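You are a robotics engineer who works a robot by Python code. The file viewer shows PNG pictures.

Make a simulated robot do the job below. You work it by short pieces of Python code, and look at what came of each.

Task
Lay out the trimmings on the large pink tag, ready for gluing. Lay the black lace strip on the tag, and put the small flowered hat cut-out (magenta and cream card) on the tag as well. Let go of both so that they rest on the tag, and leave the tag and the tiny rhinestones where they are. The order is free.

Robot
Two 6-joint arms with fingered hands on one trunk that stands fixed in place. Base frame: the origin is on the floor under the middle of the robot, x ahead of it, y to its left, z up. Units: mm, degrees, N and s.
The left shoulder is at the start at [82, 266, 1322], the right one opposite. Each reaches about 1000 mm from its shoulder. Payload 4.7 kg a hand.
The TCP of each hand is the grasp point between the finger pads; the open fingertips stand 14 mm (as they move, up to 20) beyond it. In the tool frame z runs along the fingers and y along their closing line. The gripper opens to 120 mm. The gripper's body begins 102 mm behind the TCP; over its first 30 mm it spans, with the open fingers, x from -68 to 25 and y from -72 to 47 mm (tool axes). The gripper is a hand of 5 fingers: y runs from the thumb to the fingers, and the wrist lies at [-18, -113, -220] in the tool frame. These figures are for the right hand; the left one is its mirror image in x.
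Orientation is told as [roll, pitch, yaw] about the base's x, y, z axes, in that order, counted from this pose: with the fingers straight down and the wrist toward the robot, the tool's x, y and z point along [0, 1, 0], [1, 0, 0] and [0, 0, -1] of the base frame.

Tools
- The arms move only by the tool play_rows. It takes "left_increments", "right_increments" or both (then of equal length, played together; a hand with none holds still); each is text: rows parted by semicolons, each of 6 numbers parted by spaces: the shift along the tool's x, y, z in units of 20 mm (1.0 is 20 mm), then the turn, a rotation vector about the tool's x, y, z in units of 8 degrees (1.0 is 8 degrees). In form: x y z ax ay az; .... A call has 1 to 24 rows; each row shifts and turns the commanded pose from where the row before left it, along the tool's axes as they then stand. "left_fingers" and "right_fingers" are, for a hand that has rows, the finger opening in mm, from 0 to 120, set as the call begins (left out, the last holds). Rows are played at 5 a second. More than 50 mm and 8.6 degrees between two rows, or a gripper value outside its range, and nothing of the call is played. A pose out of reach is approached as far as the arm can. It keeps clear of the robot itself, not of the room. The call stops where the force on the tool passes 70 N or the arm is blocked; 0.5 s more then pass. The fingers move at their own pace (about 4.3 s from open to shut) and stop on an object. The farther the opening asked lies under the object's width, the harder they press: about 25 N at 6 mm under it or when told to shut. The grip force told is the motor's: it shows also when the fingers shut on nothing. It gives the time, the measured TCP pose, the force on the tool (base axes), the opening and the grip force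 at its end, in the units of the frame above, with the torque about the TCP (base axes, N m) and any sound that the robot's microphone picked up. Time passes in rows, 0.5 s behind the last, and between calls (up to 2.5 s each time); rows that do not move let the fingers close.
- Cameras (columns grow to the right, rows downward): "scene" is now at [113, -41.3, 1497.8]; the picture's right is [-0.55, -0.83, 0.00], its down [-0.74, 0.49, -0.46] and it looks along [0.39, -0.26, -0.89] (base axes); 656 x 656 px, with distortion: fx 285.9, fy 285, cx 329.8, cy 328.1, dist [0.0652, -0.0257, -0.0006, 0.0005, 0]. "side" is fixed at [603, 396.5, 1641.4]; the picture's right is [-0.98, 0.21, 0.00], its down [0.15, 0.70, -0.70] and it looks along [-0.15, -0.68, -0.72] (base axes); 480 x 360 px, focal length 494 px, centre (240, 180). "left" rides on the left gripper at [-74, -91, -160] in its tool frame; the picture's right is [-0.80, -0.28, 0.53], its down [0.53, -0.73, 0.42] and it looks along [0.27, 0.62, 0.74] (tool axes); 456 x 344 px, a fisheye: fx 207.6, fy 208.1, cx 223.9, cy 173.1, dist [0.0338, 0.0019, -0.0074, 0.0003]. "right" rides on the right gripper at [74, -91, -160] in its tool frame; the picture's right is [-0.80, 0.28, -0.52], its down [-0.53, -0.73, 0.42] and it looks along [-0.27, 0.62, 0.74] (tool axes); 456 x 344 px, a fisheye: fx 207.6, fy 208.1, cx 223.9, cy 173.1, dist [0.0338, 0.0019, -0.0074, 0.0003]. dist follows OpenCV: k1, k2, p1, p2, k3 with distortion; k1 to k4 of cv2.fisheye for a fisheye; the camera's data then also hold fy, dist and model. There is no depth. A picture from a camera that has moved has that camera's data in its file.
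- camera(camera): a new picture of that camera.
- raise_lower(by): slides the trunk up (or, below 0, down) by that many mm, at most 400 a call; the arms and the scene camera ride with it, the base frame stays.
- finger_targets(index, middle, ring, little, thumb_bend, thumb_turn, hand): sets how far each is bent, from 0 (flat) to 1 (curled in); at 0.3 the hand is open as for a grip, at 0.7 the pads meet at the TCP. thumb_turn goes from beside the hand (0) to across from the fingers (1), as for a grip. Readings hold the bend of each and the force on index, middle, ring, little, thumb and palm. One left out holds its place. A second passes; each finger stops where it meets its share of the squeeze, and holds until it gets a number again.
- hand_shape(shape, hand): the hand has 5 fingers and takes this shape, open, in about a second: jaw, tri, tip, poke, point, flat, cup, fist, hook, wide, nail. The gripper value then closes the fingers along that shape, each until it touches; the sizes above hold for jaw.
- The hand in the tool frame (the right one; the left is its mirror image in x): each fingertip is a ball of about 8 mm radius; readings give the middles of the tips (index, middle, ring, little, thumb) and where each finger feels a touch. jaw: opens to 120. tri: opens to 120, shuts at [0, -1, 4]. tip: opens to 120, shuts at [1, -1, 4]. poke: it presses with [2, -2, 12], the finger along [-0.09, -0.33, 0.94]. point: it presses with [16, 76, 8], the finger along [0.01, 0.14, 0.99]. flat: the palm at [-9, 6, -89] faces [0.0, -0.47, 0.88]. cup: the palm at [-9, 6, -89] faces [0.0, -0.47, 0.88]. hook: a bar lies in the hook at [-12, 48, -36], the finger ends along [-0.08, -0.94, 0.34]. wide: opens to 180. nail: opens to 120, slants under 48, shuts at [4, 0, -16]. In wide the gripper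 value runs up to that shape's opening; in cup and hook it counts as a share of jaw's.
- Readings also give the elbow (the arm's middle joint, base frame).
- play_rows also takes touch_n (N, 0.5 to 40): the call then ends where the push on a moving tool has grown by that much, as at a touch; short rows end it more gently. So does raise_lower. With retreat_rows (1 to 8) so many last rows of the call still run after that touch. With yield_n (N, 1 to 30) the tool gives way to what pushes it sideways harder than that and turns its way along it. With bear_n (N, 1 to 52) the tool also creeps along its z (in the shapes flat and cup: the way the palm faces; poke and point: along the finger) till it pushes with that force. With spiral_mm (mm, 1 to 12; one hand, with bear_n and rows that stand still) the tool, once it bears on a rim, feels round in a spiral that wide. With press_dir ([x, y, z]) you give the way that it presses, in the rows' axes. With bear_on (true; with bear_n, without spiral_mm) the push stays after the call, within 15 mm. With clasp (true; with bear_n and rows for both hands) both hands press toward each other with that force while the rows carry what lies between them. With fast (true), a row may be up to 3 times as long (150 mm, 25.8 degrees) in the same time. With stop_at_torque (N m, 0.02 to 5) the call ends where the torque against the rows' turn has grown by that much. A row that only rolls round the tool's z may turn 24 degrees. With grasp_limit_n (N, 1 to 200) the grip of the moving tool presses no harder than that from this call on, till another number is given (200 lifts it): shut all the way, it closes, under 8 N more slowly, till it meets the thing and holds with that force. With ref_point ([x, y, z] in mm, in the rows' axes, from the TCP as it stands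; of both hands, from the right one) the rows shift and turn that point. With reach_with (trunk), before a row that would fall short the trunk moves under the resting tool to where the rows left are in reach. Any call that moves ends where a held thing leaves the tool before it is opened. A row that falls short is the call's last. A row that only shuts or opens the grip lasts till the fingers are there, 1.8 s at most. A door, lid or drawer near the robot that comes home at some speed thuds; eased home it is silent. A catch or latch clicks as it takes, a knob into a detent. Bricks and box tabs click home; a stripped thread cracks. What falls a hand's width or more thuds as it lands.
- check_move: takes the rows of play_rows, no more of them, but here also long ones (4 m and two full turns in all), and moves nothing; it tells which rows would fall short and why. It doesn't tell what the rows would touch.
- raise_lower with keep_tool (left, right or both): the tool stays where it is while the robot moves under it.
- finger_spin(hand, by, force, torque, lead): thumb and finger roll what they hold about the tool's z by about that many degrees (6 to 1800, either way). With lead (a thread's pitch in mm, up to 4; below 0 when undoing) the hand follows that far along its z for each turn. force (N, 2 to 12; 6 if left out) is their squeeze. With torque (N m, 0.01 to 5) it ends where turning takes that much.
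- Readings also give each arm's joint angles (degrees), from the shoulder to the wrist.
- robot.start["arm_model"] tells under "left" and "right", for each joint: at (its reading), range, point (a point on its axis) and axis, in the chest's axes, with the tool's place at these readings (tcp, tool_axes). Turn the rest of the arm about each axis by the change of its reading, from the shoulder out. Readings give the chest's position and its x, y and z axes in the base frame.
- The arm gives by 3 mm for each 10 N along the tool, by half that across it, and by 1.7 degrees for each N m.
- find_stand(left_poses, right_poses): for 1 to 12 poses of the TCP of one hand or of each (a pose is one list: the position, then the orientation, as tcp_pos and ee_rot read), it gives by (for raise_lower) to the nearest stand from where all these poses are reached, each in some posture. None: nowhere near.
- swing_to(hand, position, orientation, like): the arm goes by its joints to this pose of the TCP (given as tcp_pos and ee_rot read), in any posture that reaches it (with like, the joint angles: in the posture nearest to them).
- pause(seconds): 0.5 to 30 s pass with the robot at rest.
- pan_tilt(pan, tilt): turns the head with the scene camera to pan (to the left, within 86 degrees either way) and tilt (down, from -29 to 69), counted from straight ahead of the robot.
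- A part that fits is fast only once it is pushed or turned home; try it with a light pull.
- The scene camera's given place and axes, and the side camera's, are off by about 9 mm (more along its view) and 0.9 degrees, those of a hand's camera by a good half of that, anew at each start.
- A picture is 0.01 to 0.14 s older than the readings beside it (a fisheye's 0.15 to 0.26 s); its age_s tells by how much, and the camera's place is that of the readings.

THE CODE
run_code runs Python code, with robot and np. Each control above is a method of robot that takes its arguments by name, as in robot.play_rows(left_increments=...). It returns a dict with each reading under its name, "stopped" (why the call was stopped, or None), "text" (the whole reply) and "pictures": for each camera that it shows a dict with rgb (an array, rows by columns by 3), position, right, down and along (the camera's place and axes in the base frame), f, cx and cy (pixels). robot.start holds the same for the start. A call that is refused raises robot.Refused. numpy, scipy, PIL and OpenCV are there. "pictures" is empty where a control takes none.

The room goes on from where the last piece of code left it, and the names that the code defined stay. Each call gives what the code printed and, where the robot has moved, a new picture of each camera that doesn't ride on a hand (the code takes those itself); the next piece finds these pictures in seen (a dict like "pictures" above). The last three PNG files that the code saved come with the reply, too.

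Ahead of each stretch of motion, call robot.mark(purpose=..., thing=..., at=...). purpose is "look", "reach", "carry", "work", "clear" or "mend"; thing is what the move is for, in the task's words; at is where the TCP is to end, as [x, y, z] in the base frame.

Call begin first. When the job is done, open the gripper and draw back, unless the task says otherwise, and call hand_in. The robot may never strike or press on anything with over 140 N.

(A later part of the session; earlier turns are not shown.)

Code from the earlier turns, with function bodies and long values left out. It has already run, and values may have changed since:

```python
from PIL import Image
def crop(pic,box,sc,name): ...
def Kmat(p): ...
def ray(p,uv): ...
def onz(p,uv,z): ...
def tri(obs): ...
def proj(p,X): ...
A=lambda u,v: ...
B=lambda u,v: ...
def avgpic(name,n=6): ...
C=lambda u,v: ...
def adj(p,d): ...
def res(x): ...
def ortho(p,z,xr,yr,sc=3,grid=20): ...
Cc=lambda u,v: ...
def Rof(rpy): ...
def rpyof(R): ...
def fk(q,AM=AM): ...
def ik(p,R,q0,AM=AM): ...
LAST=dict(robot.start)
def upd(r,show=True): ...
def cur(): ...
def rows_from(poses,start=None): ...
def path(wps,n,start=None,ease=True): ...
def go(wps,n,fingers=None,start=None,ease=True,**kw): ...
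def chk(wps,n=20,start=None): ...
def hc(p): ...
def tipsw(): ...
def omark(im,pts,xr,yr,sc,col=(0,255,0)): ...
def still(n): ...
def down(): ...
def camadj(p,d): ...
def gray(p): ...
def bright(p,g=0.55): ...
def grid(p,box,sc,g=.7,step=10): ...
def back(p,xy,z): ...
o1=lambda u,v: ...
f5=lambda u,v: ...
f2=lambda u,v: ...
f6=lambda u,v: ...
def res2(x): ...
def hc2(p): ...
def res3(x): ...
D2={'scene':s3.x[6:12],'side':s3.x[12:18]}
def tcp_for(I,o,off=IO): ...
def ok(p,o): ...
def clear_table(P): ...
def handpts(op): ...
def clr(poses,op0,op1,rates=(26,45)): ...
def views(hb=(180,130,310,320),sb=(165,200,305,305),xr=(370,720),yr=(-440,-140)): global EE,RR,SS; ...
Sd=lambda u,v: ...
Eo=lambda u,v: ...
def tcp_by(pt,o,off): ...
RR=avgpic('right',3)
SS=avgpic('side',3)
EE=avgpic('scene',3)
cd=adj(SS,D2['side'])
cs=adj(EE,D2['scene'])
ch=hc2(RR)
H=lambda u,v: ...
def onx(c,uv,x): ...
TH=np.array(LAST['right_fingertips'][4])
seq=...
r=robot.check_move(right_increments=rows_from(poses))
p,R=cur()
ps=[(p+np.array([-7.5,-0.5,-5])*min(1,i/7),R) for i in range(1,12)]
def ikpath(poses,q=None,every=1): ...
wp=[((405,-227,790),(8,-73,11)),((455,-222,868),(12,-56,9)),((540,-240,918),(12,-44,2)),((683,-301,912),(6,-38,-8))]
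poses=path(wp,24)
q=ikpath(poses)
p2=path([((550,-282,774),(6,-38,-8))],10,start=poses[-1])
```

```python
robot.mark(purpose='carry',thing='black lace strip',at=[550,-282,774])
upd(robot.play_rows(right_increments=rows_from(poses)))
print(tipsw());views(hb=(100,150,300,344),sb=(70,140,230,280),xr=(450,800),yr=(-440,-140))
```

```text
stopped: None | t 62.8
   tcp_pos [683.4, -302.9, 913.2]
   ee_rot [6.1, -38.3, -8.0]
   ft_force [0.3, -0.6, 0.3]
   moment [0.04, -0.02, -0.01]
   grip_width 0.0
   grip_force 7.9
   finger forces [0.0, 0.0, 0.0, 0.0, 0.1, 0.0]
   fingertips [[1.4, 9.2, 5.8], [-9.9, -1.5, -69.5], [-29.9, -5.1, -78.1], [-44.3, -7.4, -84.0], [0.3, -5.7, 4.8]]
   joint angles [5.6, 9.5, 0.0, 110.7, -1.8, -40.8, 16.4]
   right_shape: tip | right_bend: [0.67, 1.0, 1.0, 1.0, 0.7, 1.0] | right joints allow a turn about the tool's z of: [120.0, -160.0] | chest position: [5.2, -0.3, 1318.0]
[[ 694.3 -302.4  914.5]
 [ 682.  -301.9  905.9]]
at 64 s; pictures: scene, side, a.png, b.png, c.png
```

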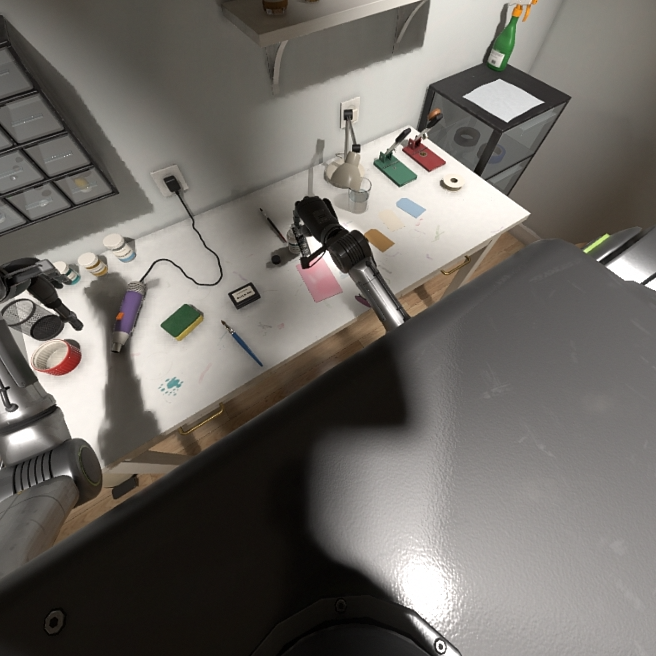

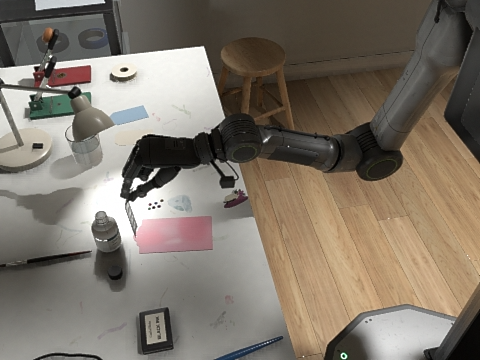

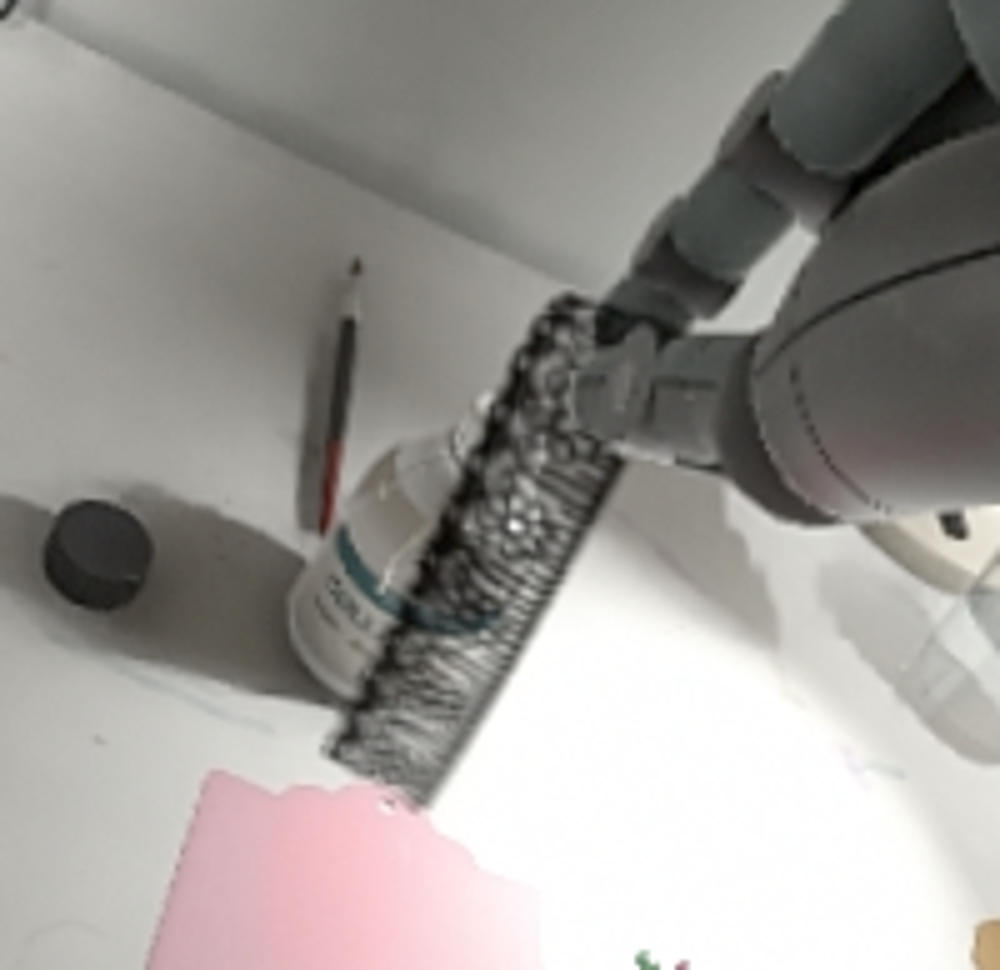

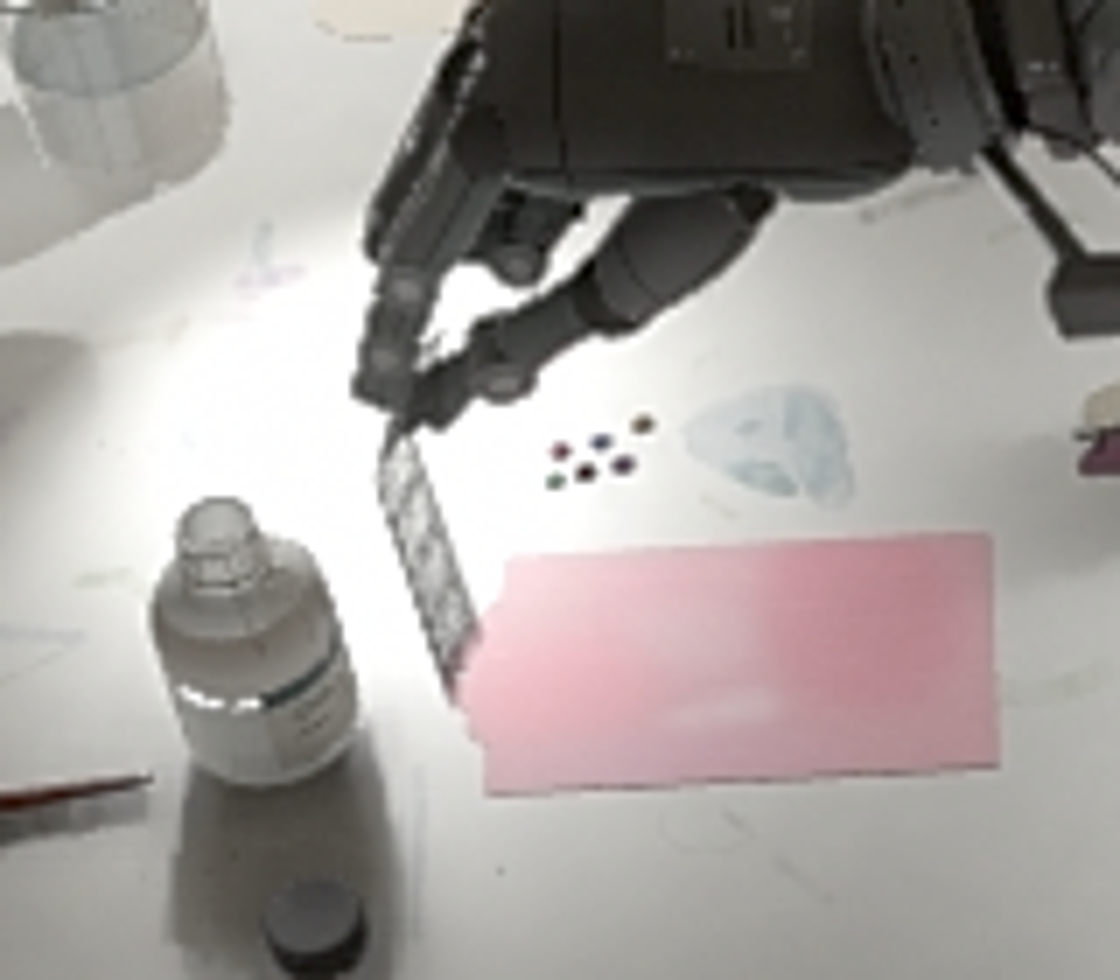

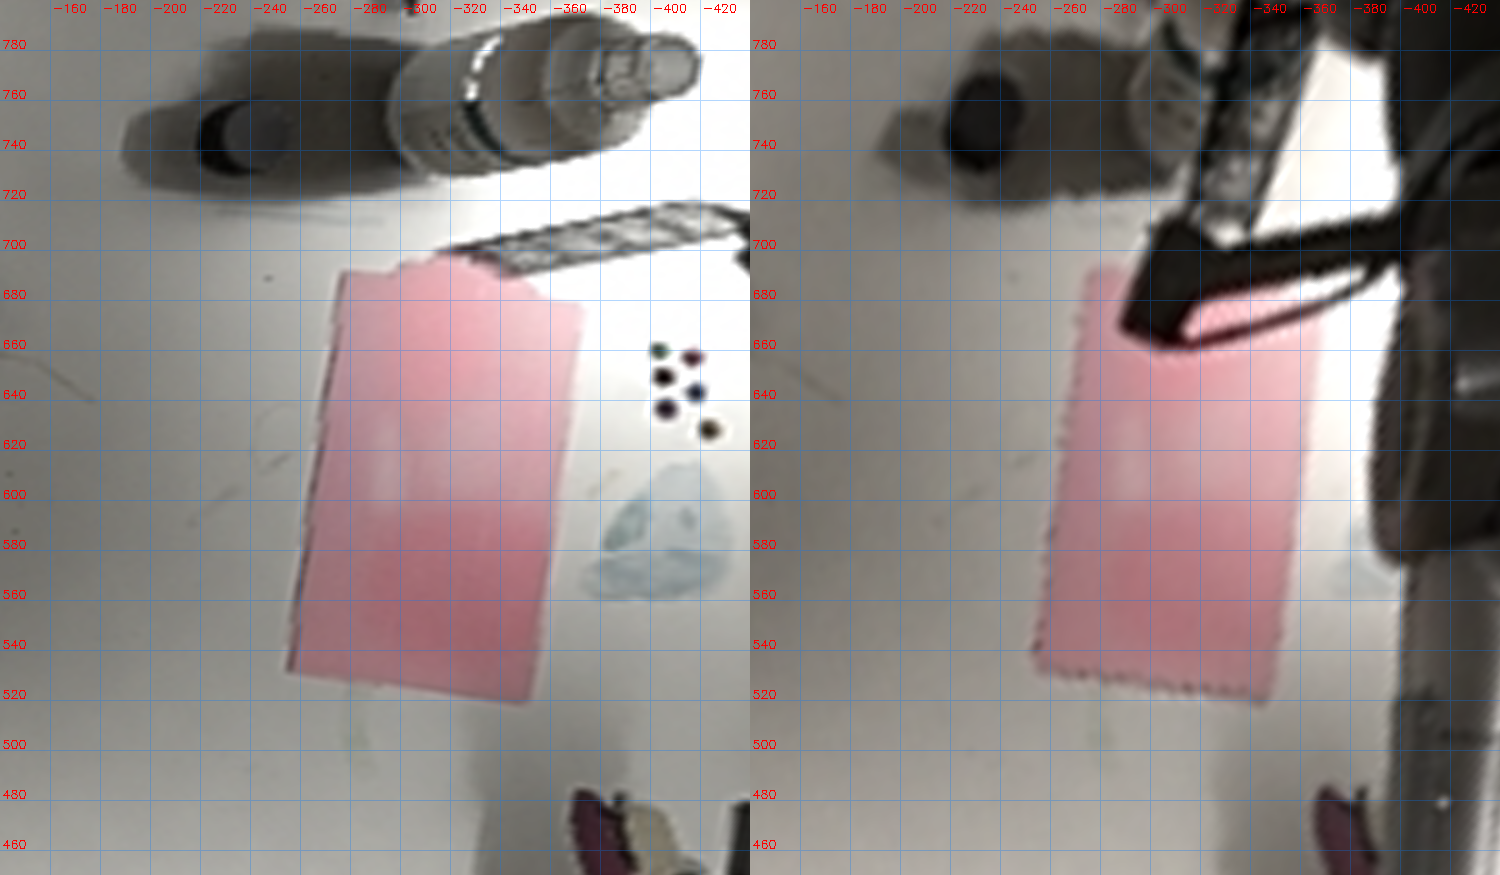

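```python
cd=adj(SS,D2['side']);cs=adj(EE,D2['scene']);ch=hc2(RR)
H=lambda u,v:(100+(u+.5)/5-.5,150+(v+.5)/5-.5);Sd=lambda u,v:(70+(u+.5)/7-.5,140+(v+.5)/7-.5)
print('low L',tri([(ch,H(321,754)),(cd,Sd(456,708))]));print('low R',tri([(ch,H(424,810)),(cd,Sd(482,634))]))
print('top L',tri([(ch,H(540,315)),(cd,Sd(376,485))]))
print('tag far L',onz(ch,H(208,769),750.5),'far R',onz(ch,H(541,890),750.5))
R2_=avgpic('right',1);S2_=avgpic('side',1)
Image.fromarray(grid(R2_,(100,150,300,344),5)).save('a.png');Image.fromarray(grid(S2_,(70,140,230,280),7)).save('b.png')
```

```text
low L (array([ 696.6, -301.2,  764. ]), [0.8, 0.8])
low R (array([ 686.9, -330. ,  763.8]), [0.4, 0.4])
top L (array([ 700.8, -283.6,  901.8]), [5.5, 5.5])
tag far L [ 690.  -274.6  750.5] far R [ 676.6 -370.5  750.5]
at 65 s; pictures: a.png, b.png
```

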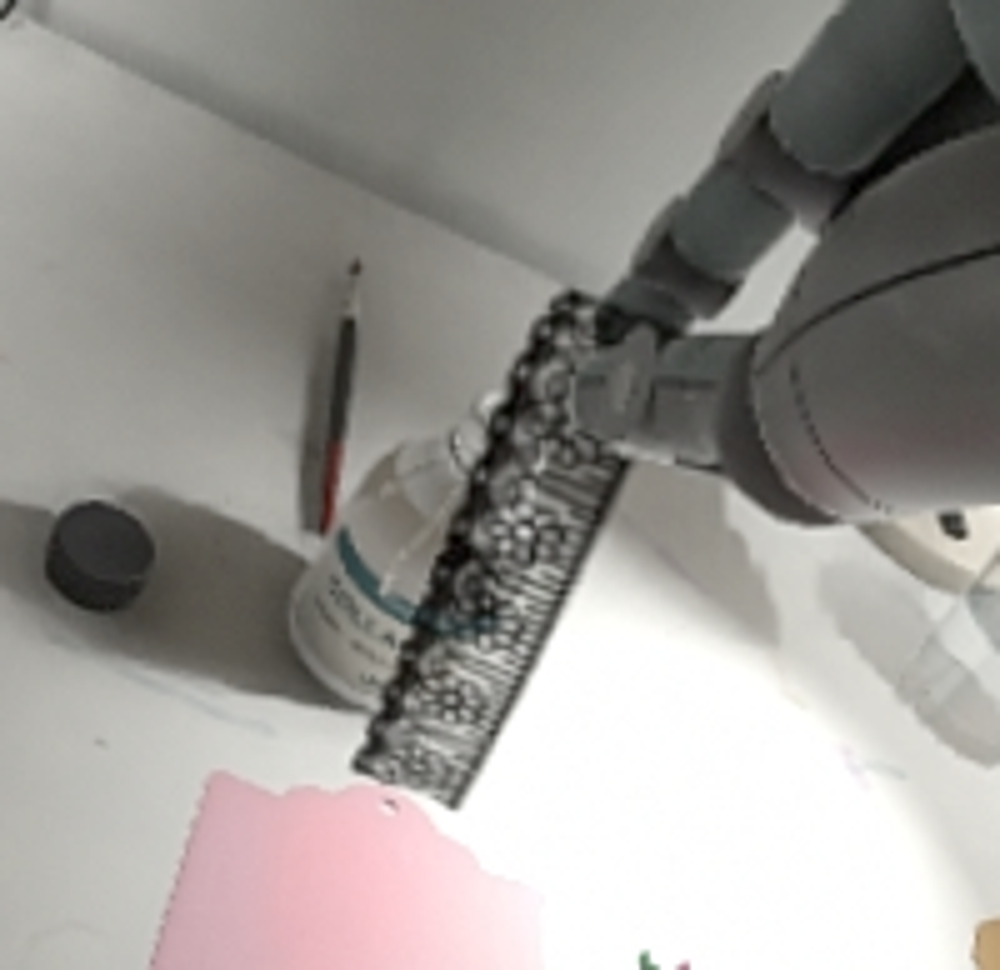

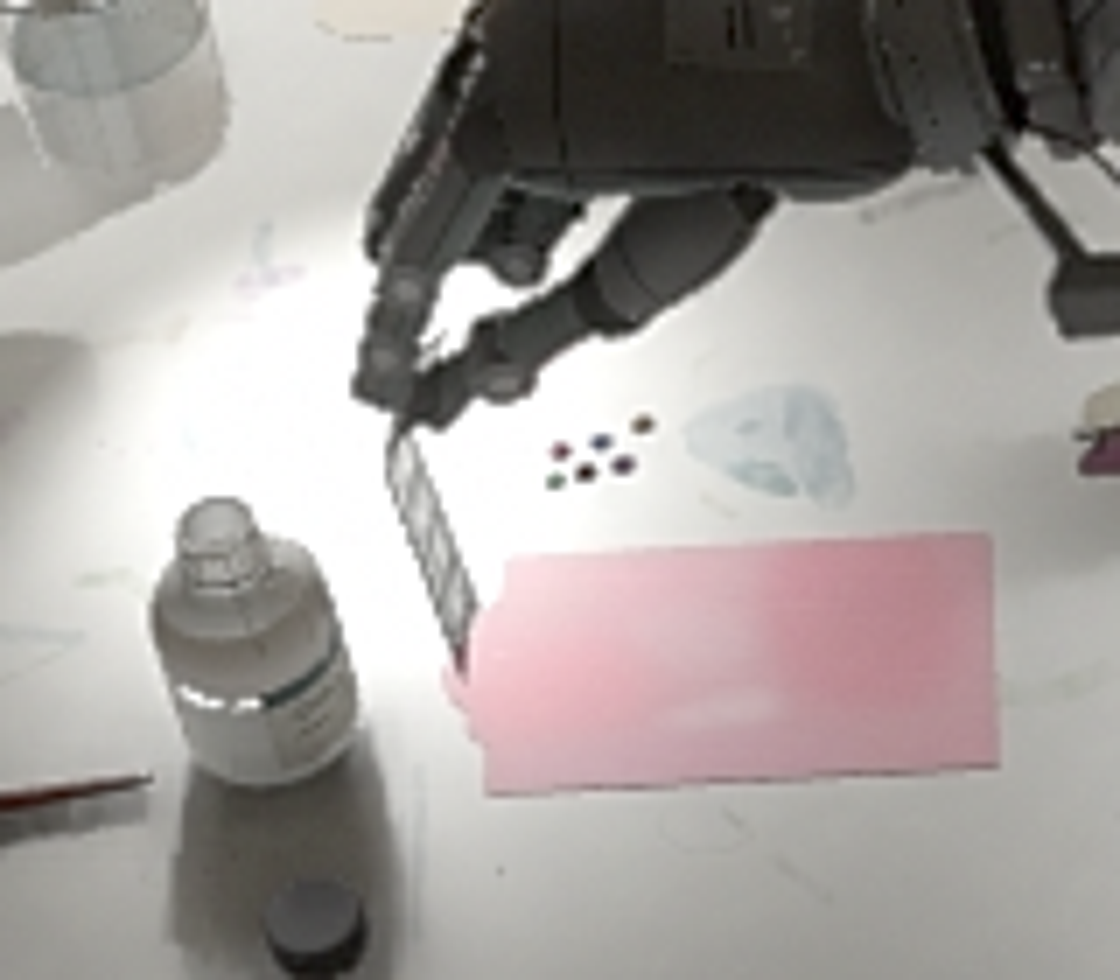

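```python
A_=[];B_=[];HP=[];SP=[]
for i in range(4):
    a=robot.camera(camera='right')['pictures']['right'];b=robot.camera(camera='side')['pictures']['side'];HP.append(a);SP.append(b)
    A_.append(grid(a,(150,195,240,325),5));B_.append(grid(b,(110,180,155,250),10))
Image.fromarray(np.hstack(A_)).save('a.png');Image.fromarray(np.hstack(B_)).save('b.png')
```

```text
at 65 s; pictures: a.png, b.png
```

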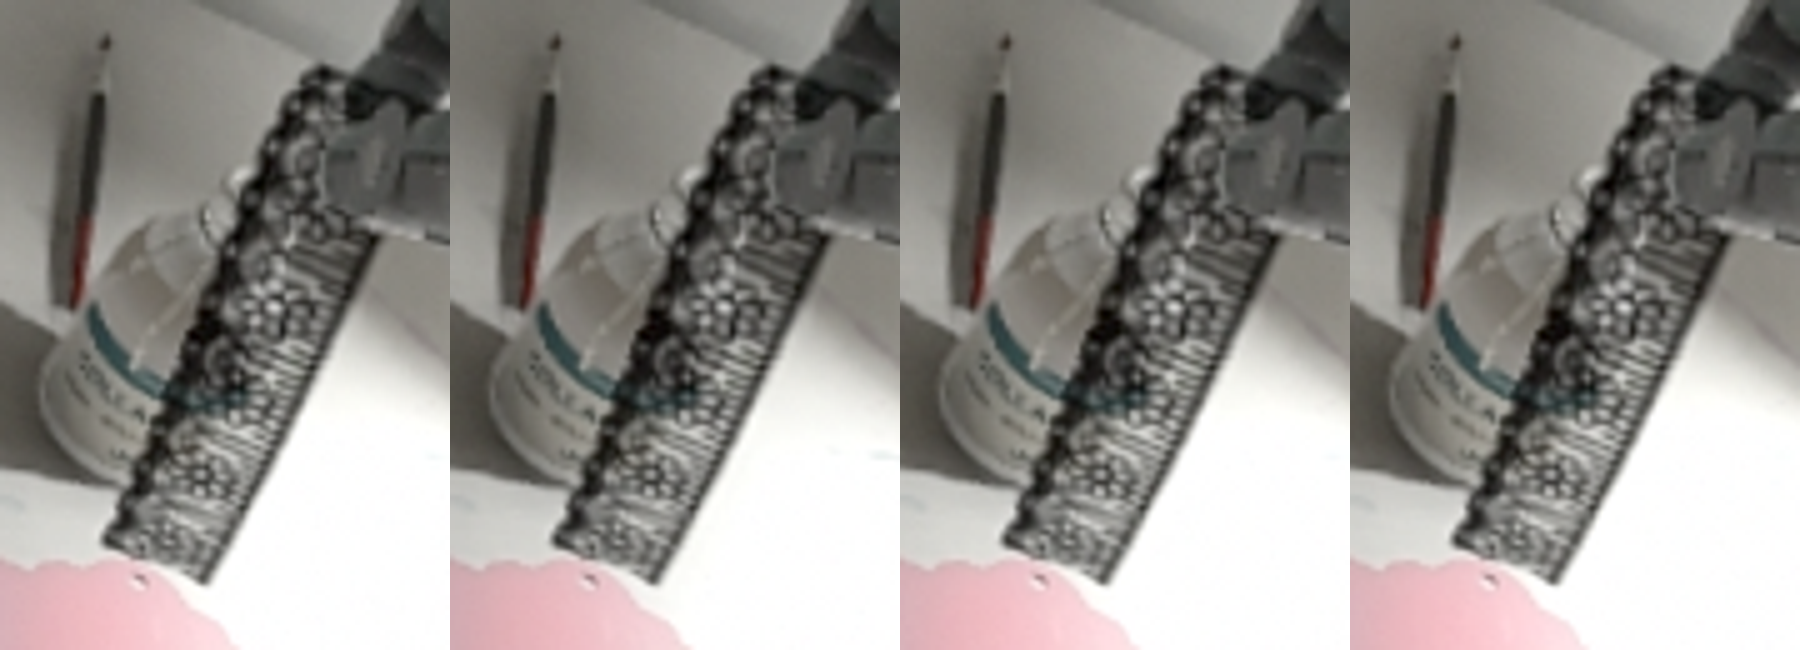

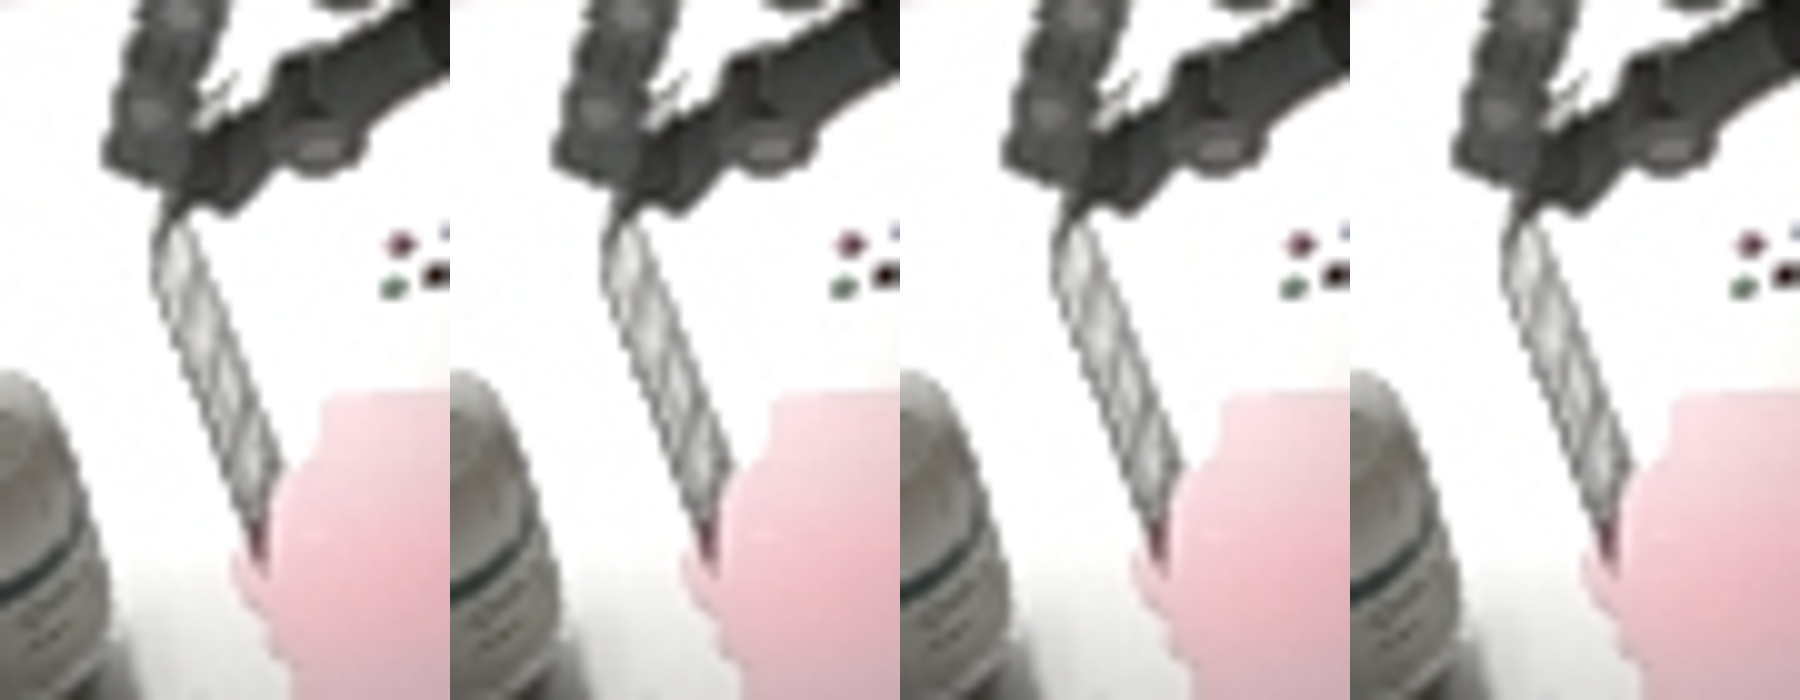

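```python
H=lambda u,v:(150+(u+.5)/5-.5,195+(v+.5)/5-.5);Sd=lambda u,v:(110+(u+.5)/10-.5,180+(v+.5)/10-.5)
ch=hc2(HP[0]);cd=adj(SP[0],D2['side'])
print('low L',tri([(ch,H(100,545)),(cd,Sd(262,572))]));print('low R',tri([(ch,H(207,586)),(cd,Sd(285,470))]))
upd(robot.pause(seconds=0.5),False)
A_=[];B_=[];HP=[];SP=[]
for i in range(4):
    a=robot.camera(camera='right')['pictures']['right'];b=robot.camera(camera='side')['pictures']['side'];HP.append(a);SP.append(b)
    A_.append(grid(a,(150,195,240,325),5));B_.append(grid(b,(110,180,155,250),10))
Image.fromarray(np.hstack(A_)).save('a.png');Image.fromarray(np.hstack(B_)).save('b.png')
```

```text
low L (array([ 693. , -308.4,  767.2]), [1.6, 1.6])
low R (array([ 686.7, -337. ,  768.1]), [0.5, 0.5])
at 66 s; pictures: scene, side, a.png, b.png
```

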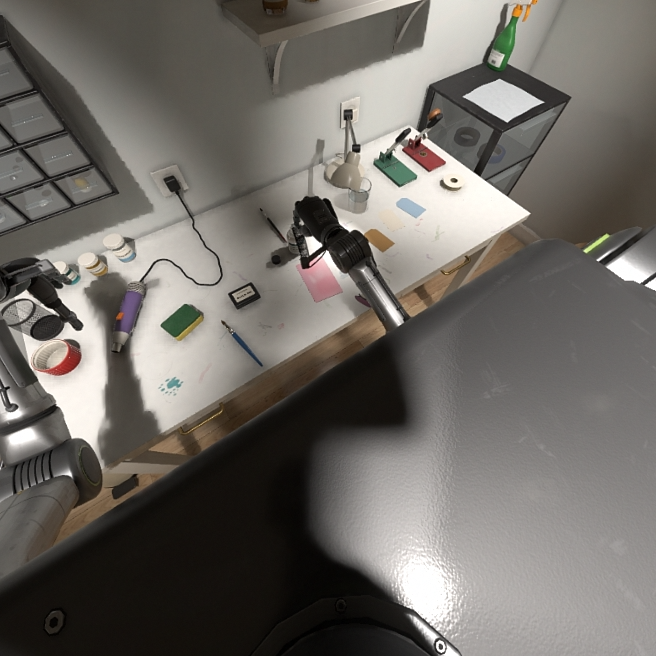

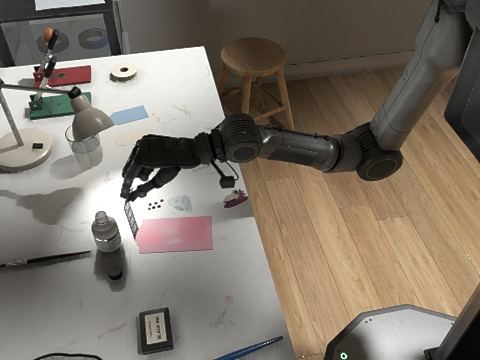

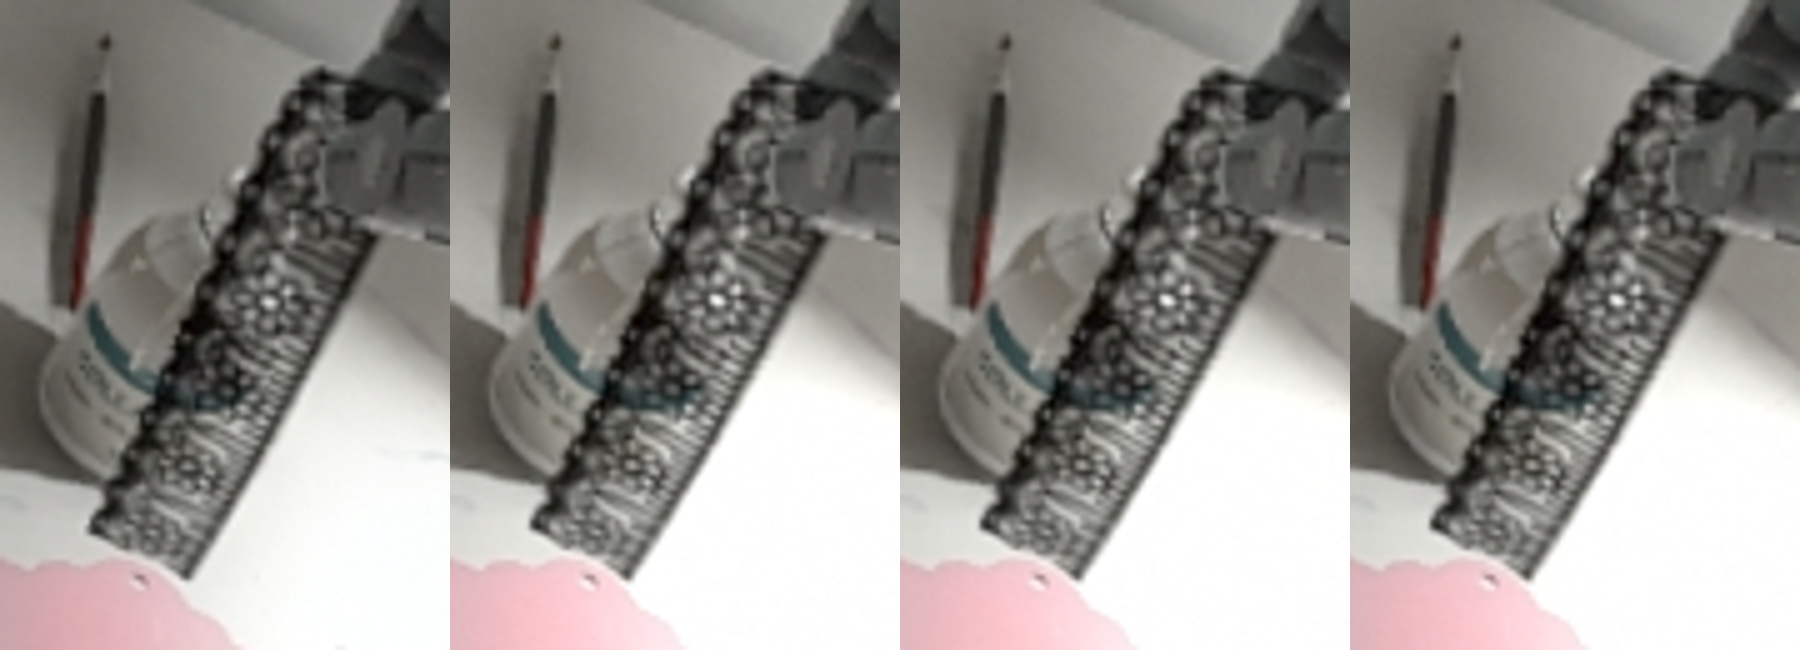

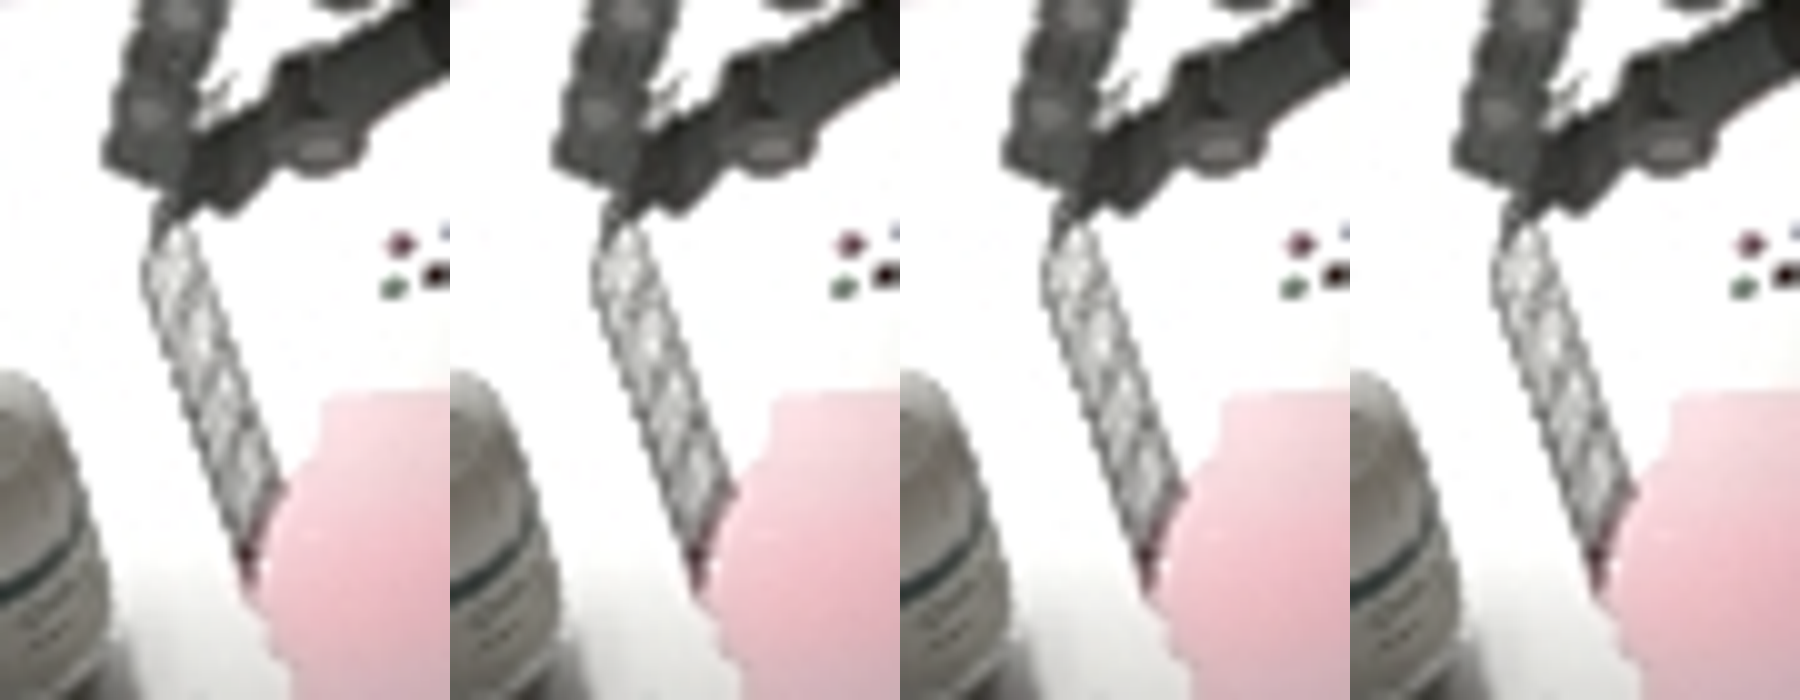

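```python
oL=(10,-38,-7)
go([((686,-296.5,904),oL),((668,-296,887),oL),((612,-290.5,836),oL)],14)
views(hb=(130,130,300,300),sb=(90,160,240,280),xr=(480,760),yr=(-440,-200))
```

```text
stopped: None | t 69.5
   tcp_pos [611.1, -290.7, 835.3]
   ee_rot [9.7, -37.9, -6.8]
   ft_force [0.7, -0.2, 0.5]
   moment [-0.01, -0.05, 0.01]
   grip_width 0.0
   grip_force 7.9
   finger forces [0.0, 0.0, 0.0, 0.0, 0.0, 0.1]
   fingertips [[1.4, 9.2, 5.8], [-9.9, -1.5, -69.5], [-29.9, -5.1, -78.1], [-44.3, -7.4, -84.0], [0.3, -5.7, 4.8]]
   joint angles [-5.9, 6.9, 0.0, 109.0, 8.6, -27.6, 6.5]
   right_shape: tip | right_bend: [0.67, 1.0, 1.0, 1.0, 0.7, 1.0] | right joints allow a turn about the tool's z of: [70.0, -170.0] | chest position: [4.7, -0.1, 1318.0]
at 69 s; pictures: scene, side, a.png, b.png, c.png
```

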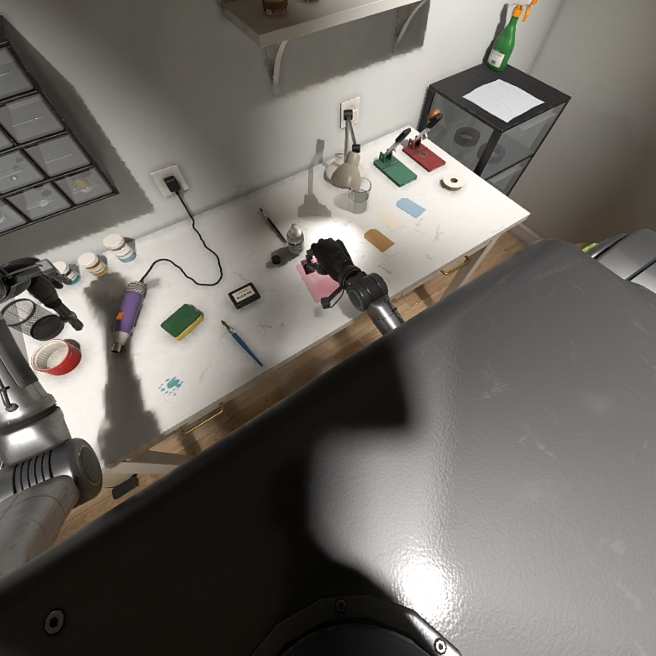

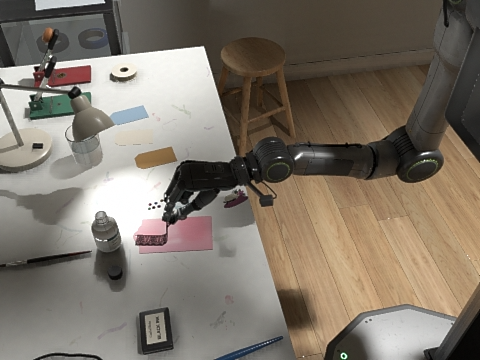

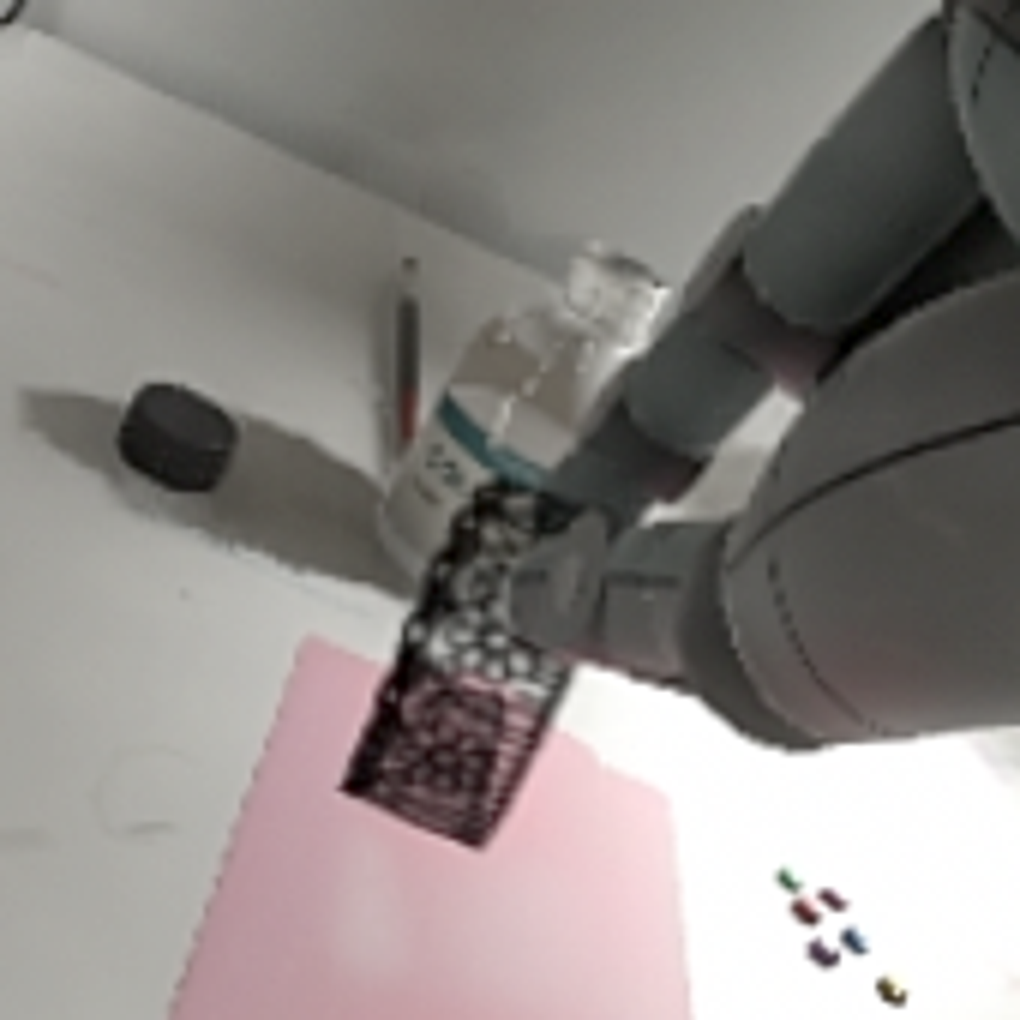

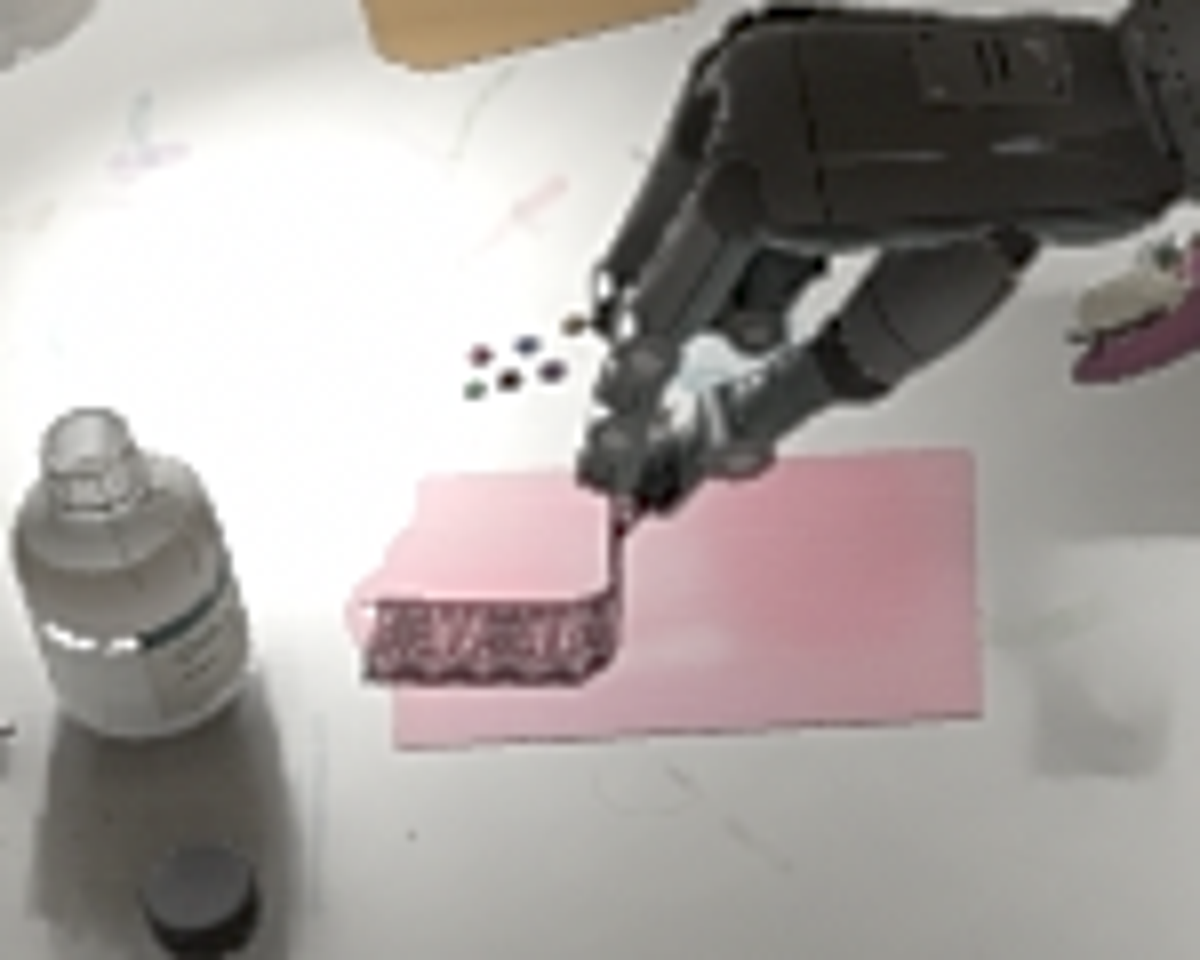

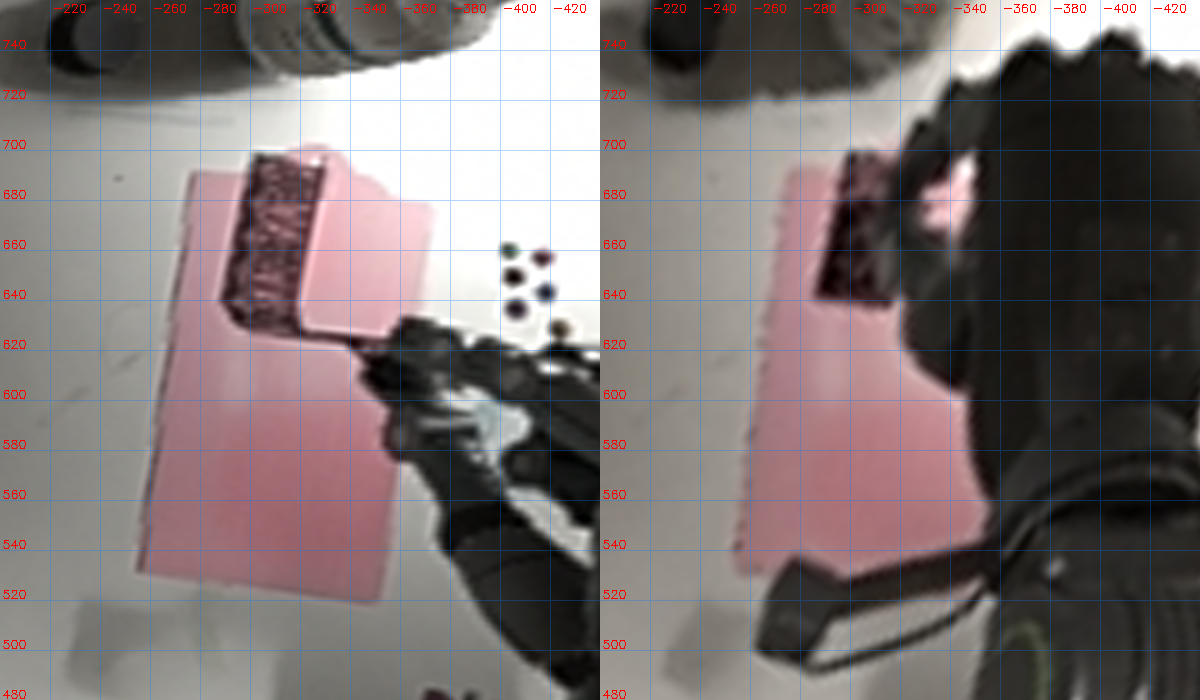

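```python
oL=(8,-38,-8)
go([((578,-286,799),oL),((554,-283.5,774),oL)],9)
print(tipsw())
views(hb=(130,130,300,300),sb=(110,170,260,280),xr=(480,760),yr=(-440,-200))
```

```text
stopped: None | t 71.7
   tcp_pos [554.1, -282.6, 775.6]
   ee_rot [8.4, -37.8, -8.0]
   ft_force [0.5, 0.4, -0.4]
   moment [-0.03, 0.01, -0.01]
   grip_width 0.0
   grip_force 8.1
   finger forces [0.0, 0.1, 0.1, 0.1, 0.0, 0.1]
   fingertips [[1.4, 9.2, 5.8], [-9.9, -1.5, -69.5], [-29.9, -5.1, -78.1], [-44.3, -7.4, -84.0], [0.3, -5.7, 4.8]]
   joint angles [-13.8, 2.0, 0.0, 105.6, 10.4, -17.2, -1.4]
   right_shape: tip | right_bend: [0.67, 1.0, 1.0, 1.0, 0.7, 1.0] | right joints allow a turn about the tool's z of: [0.0, 0.0] | chest position: [4.1, -0.4, 1317.5]
[[ 565.  -281.9  776.9]
 [ 552.6 -281.4  768.4]]
at 72 s; pictures: scene, side, a.png, b.png, c.png
```

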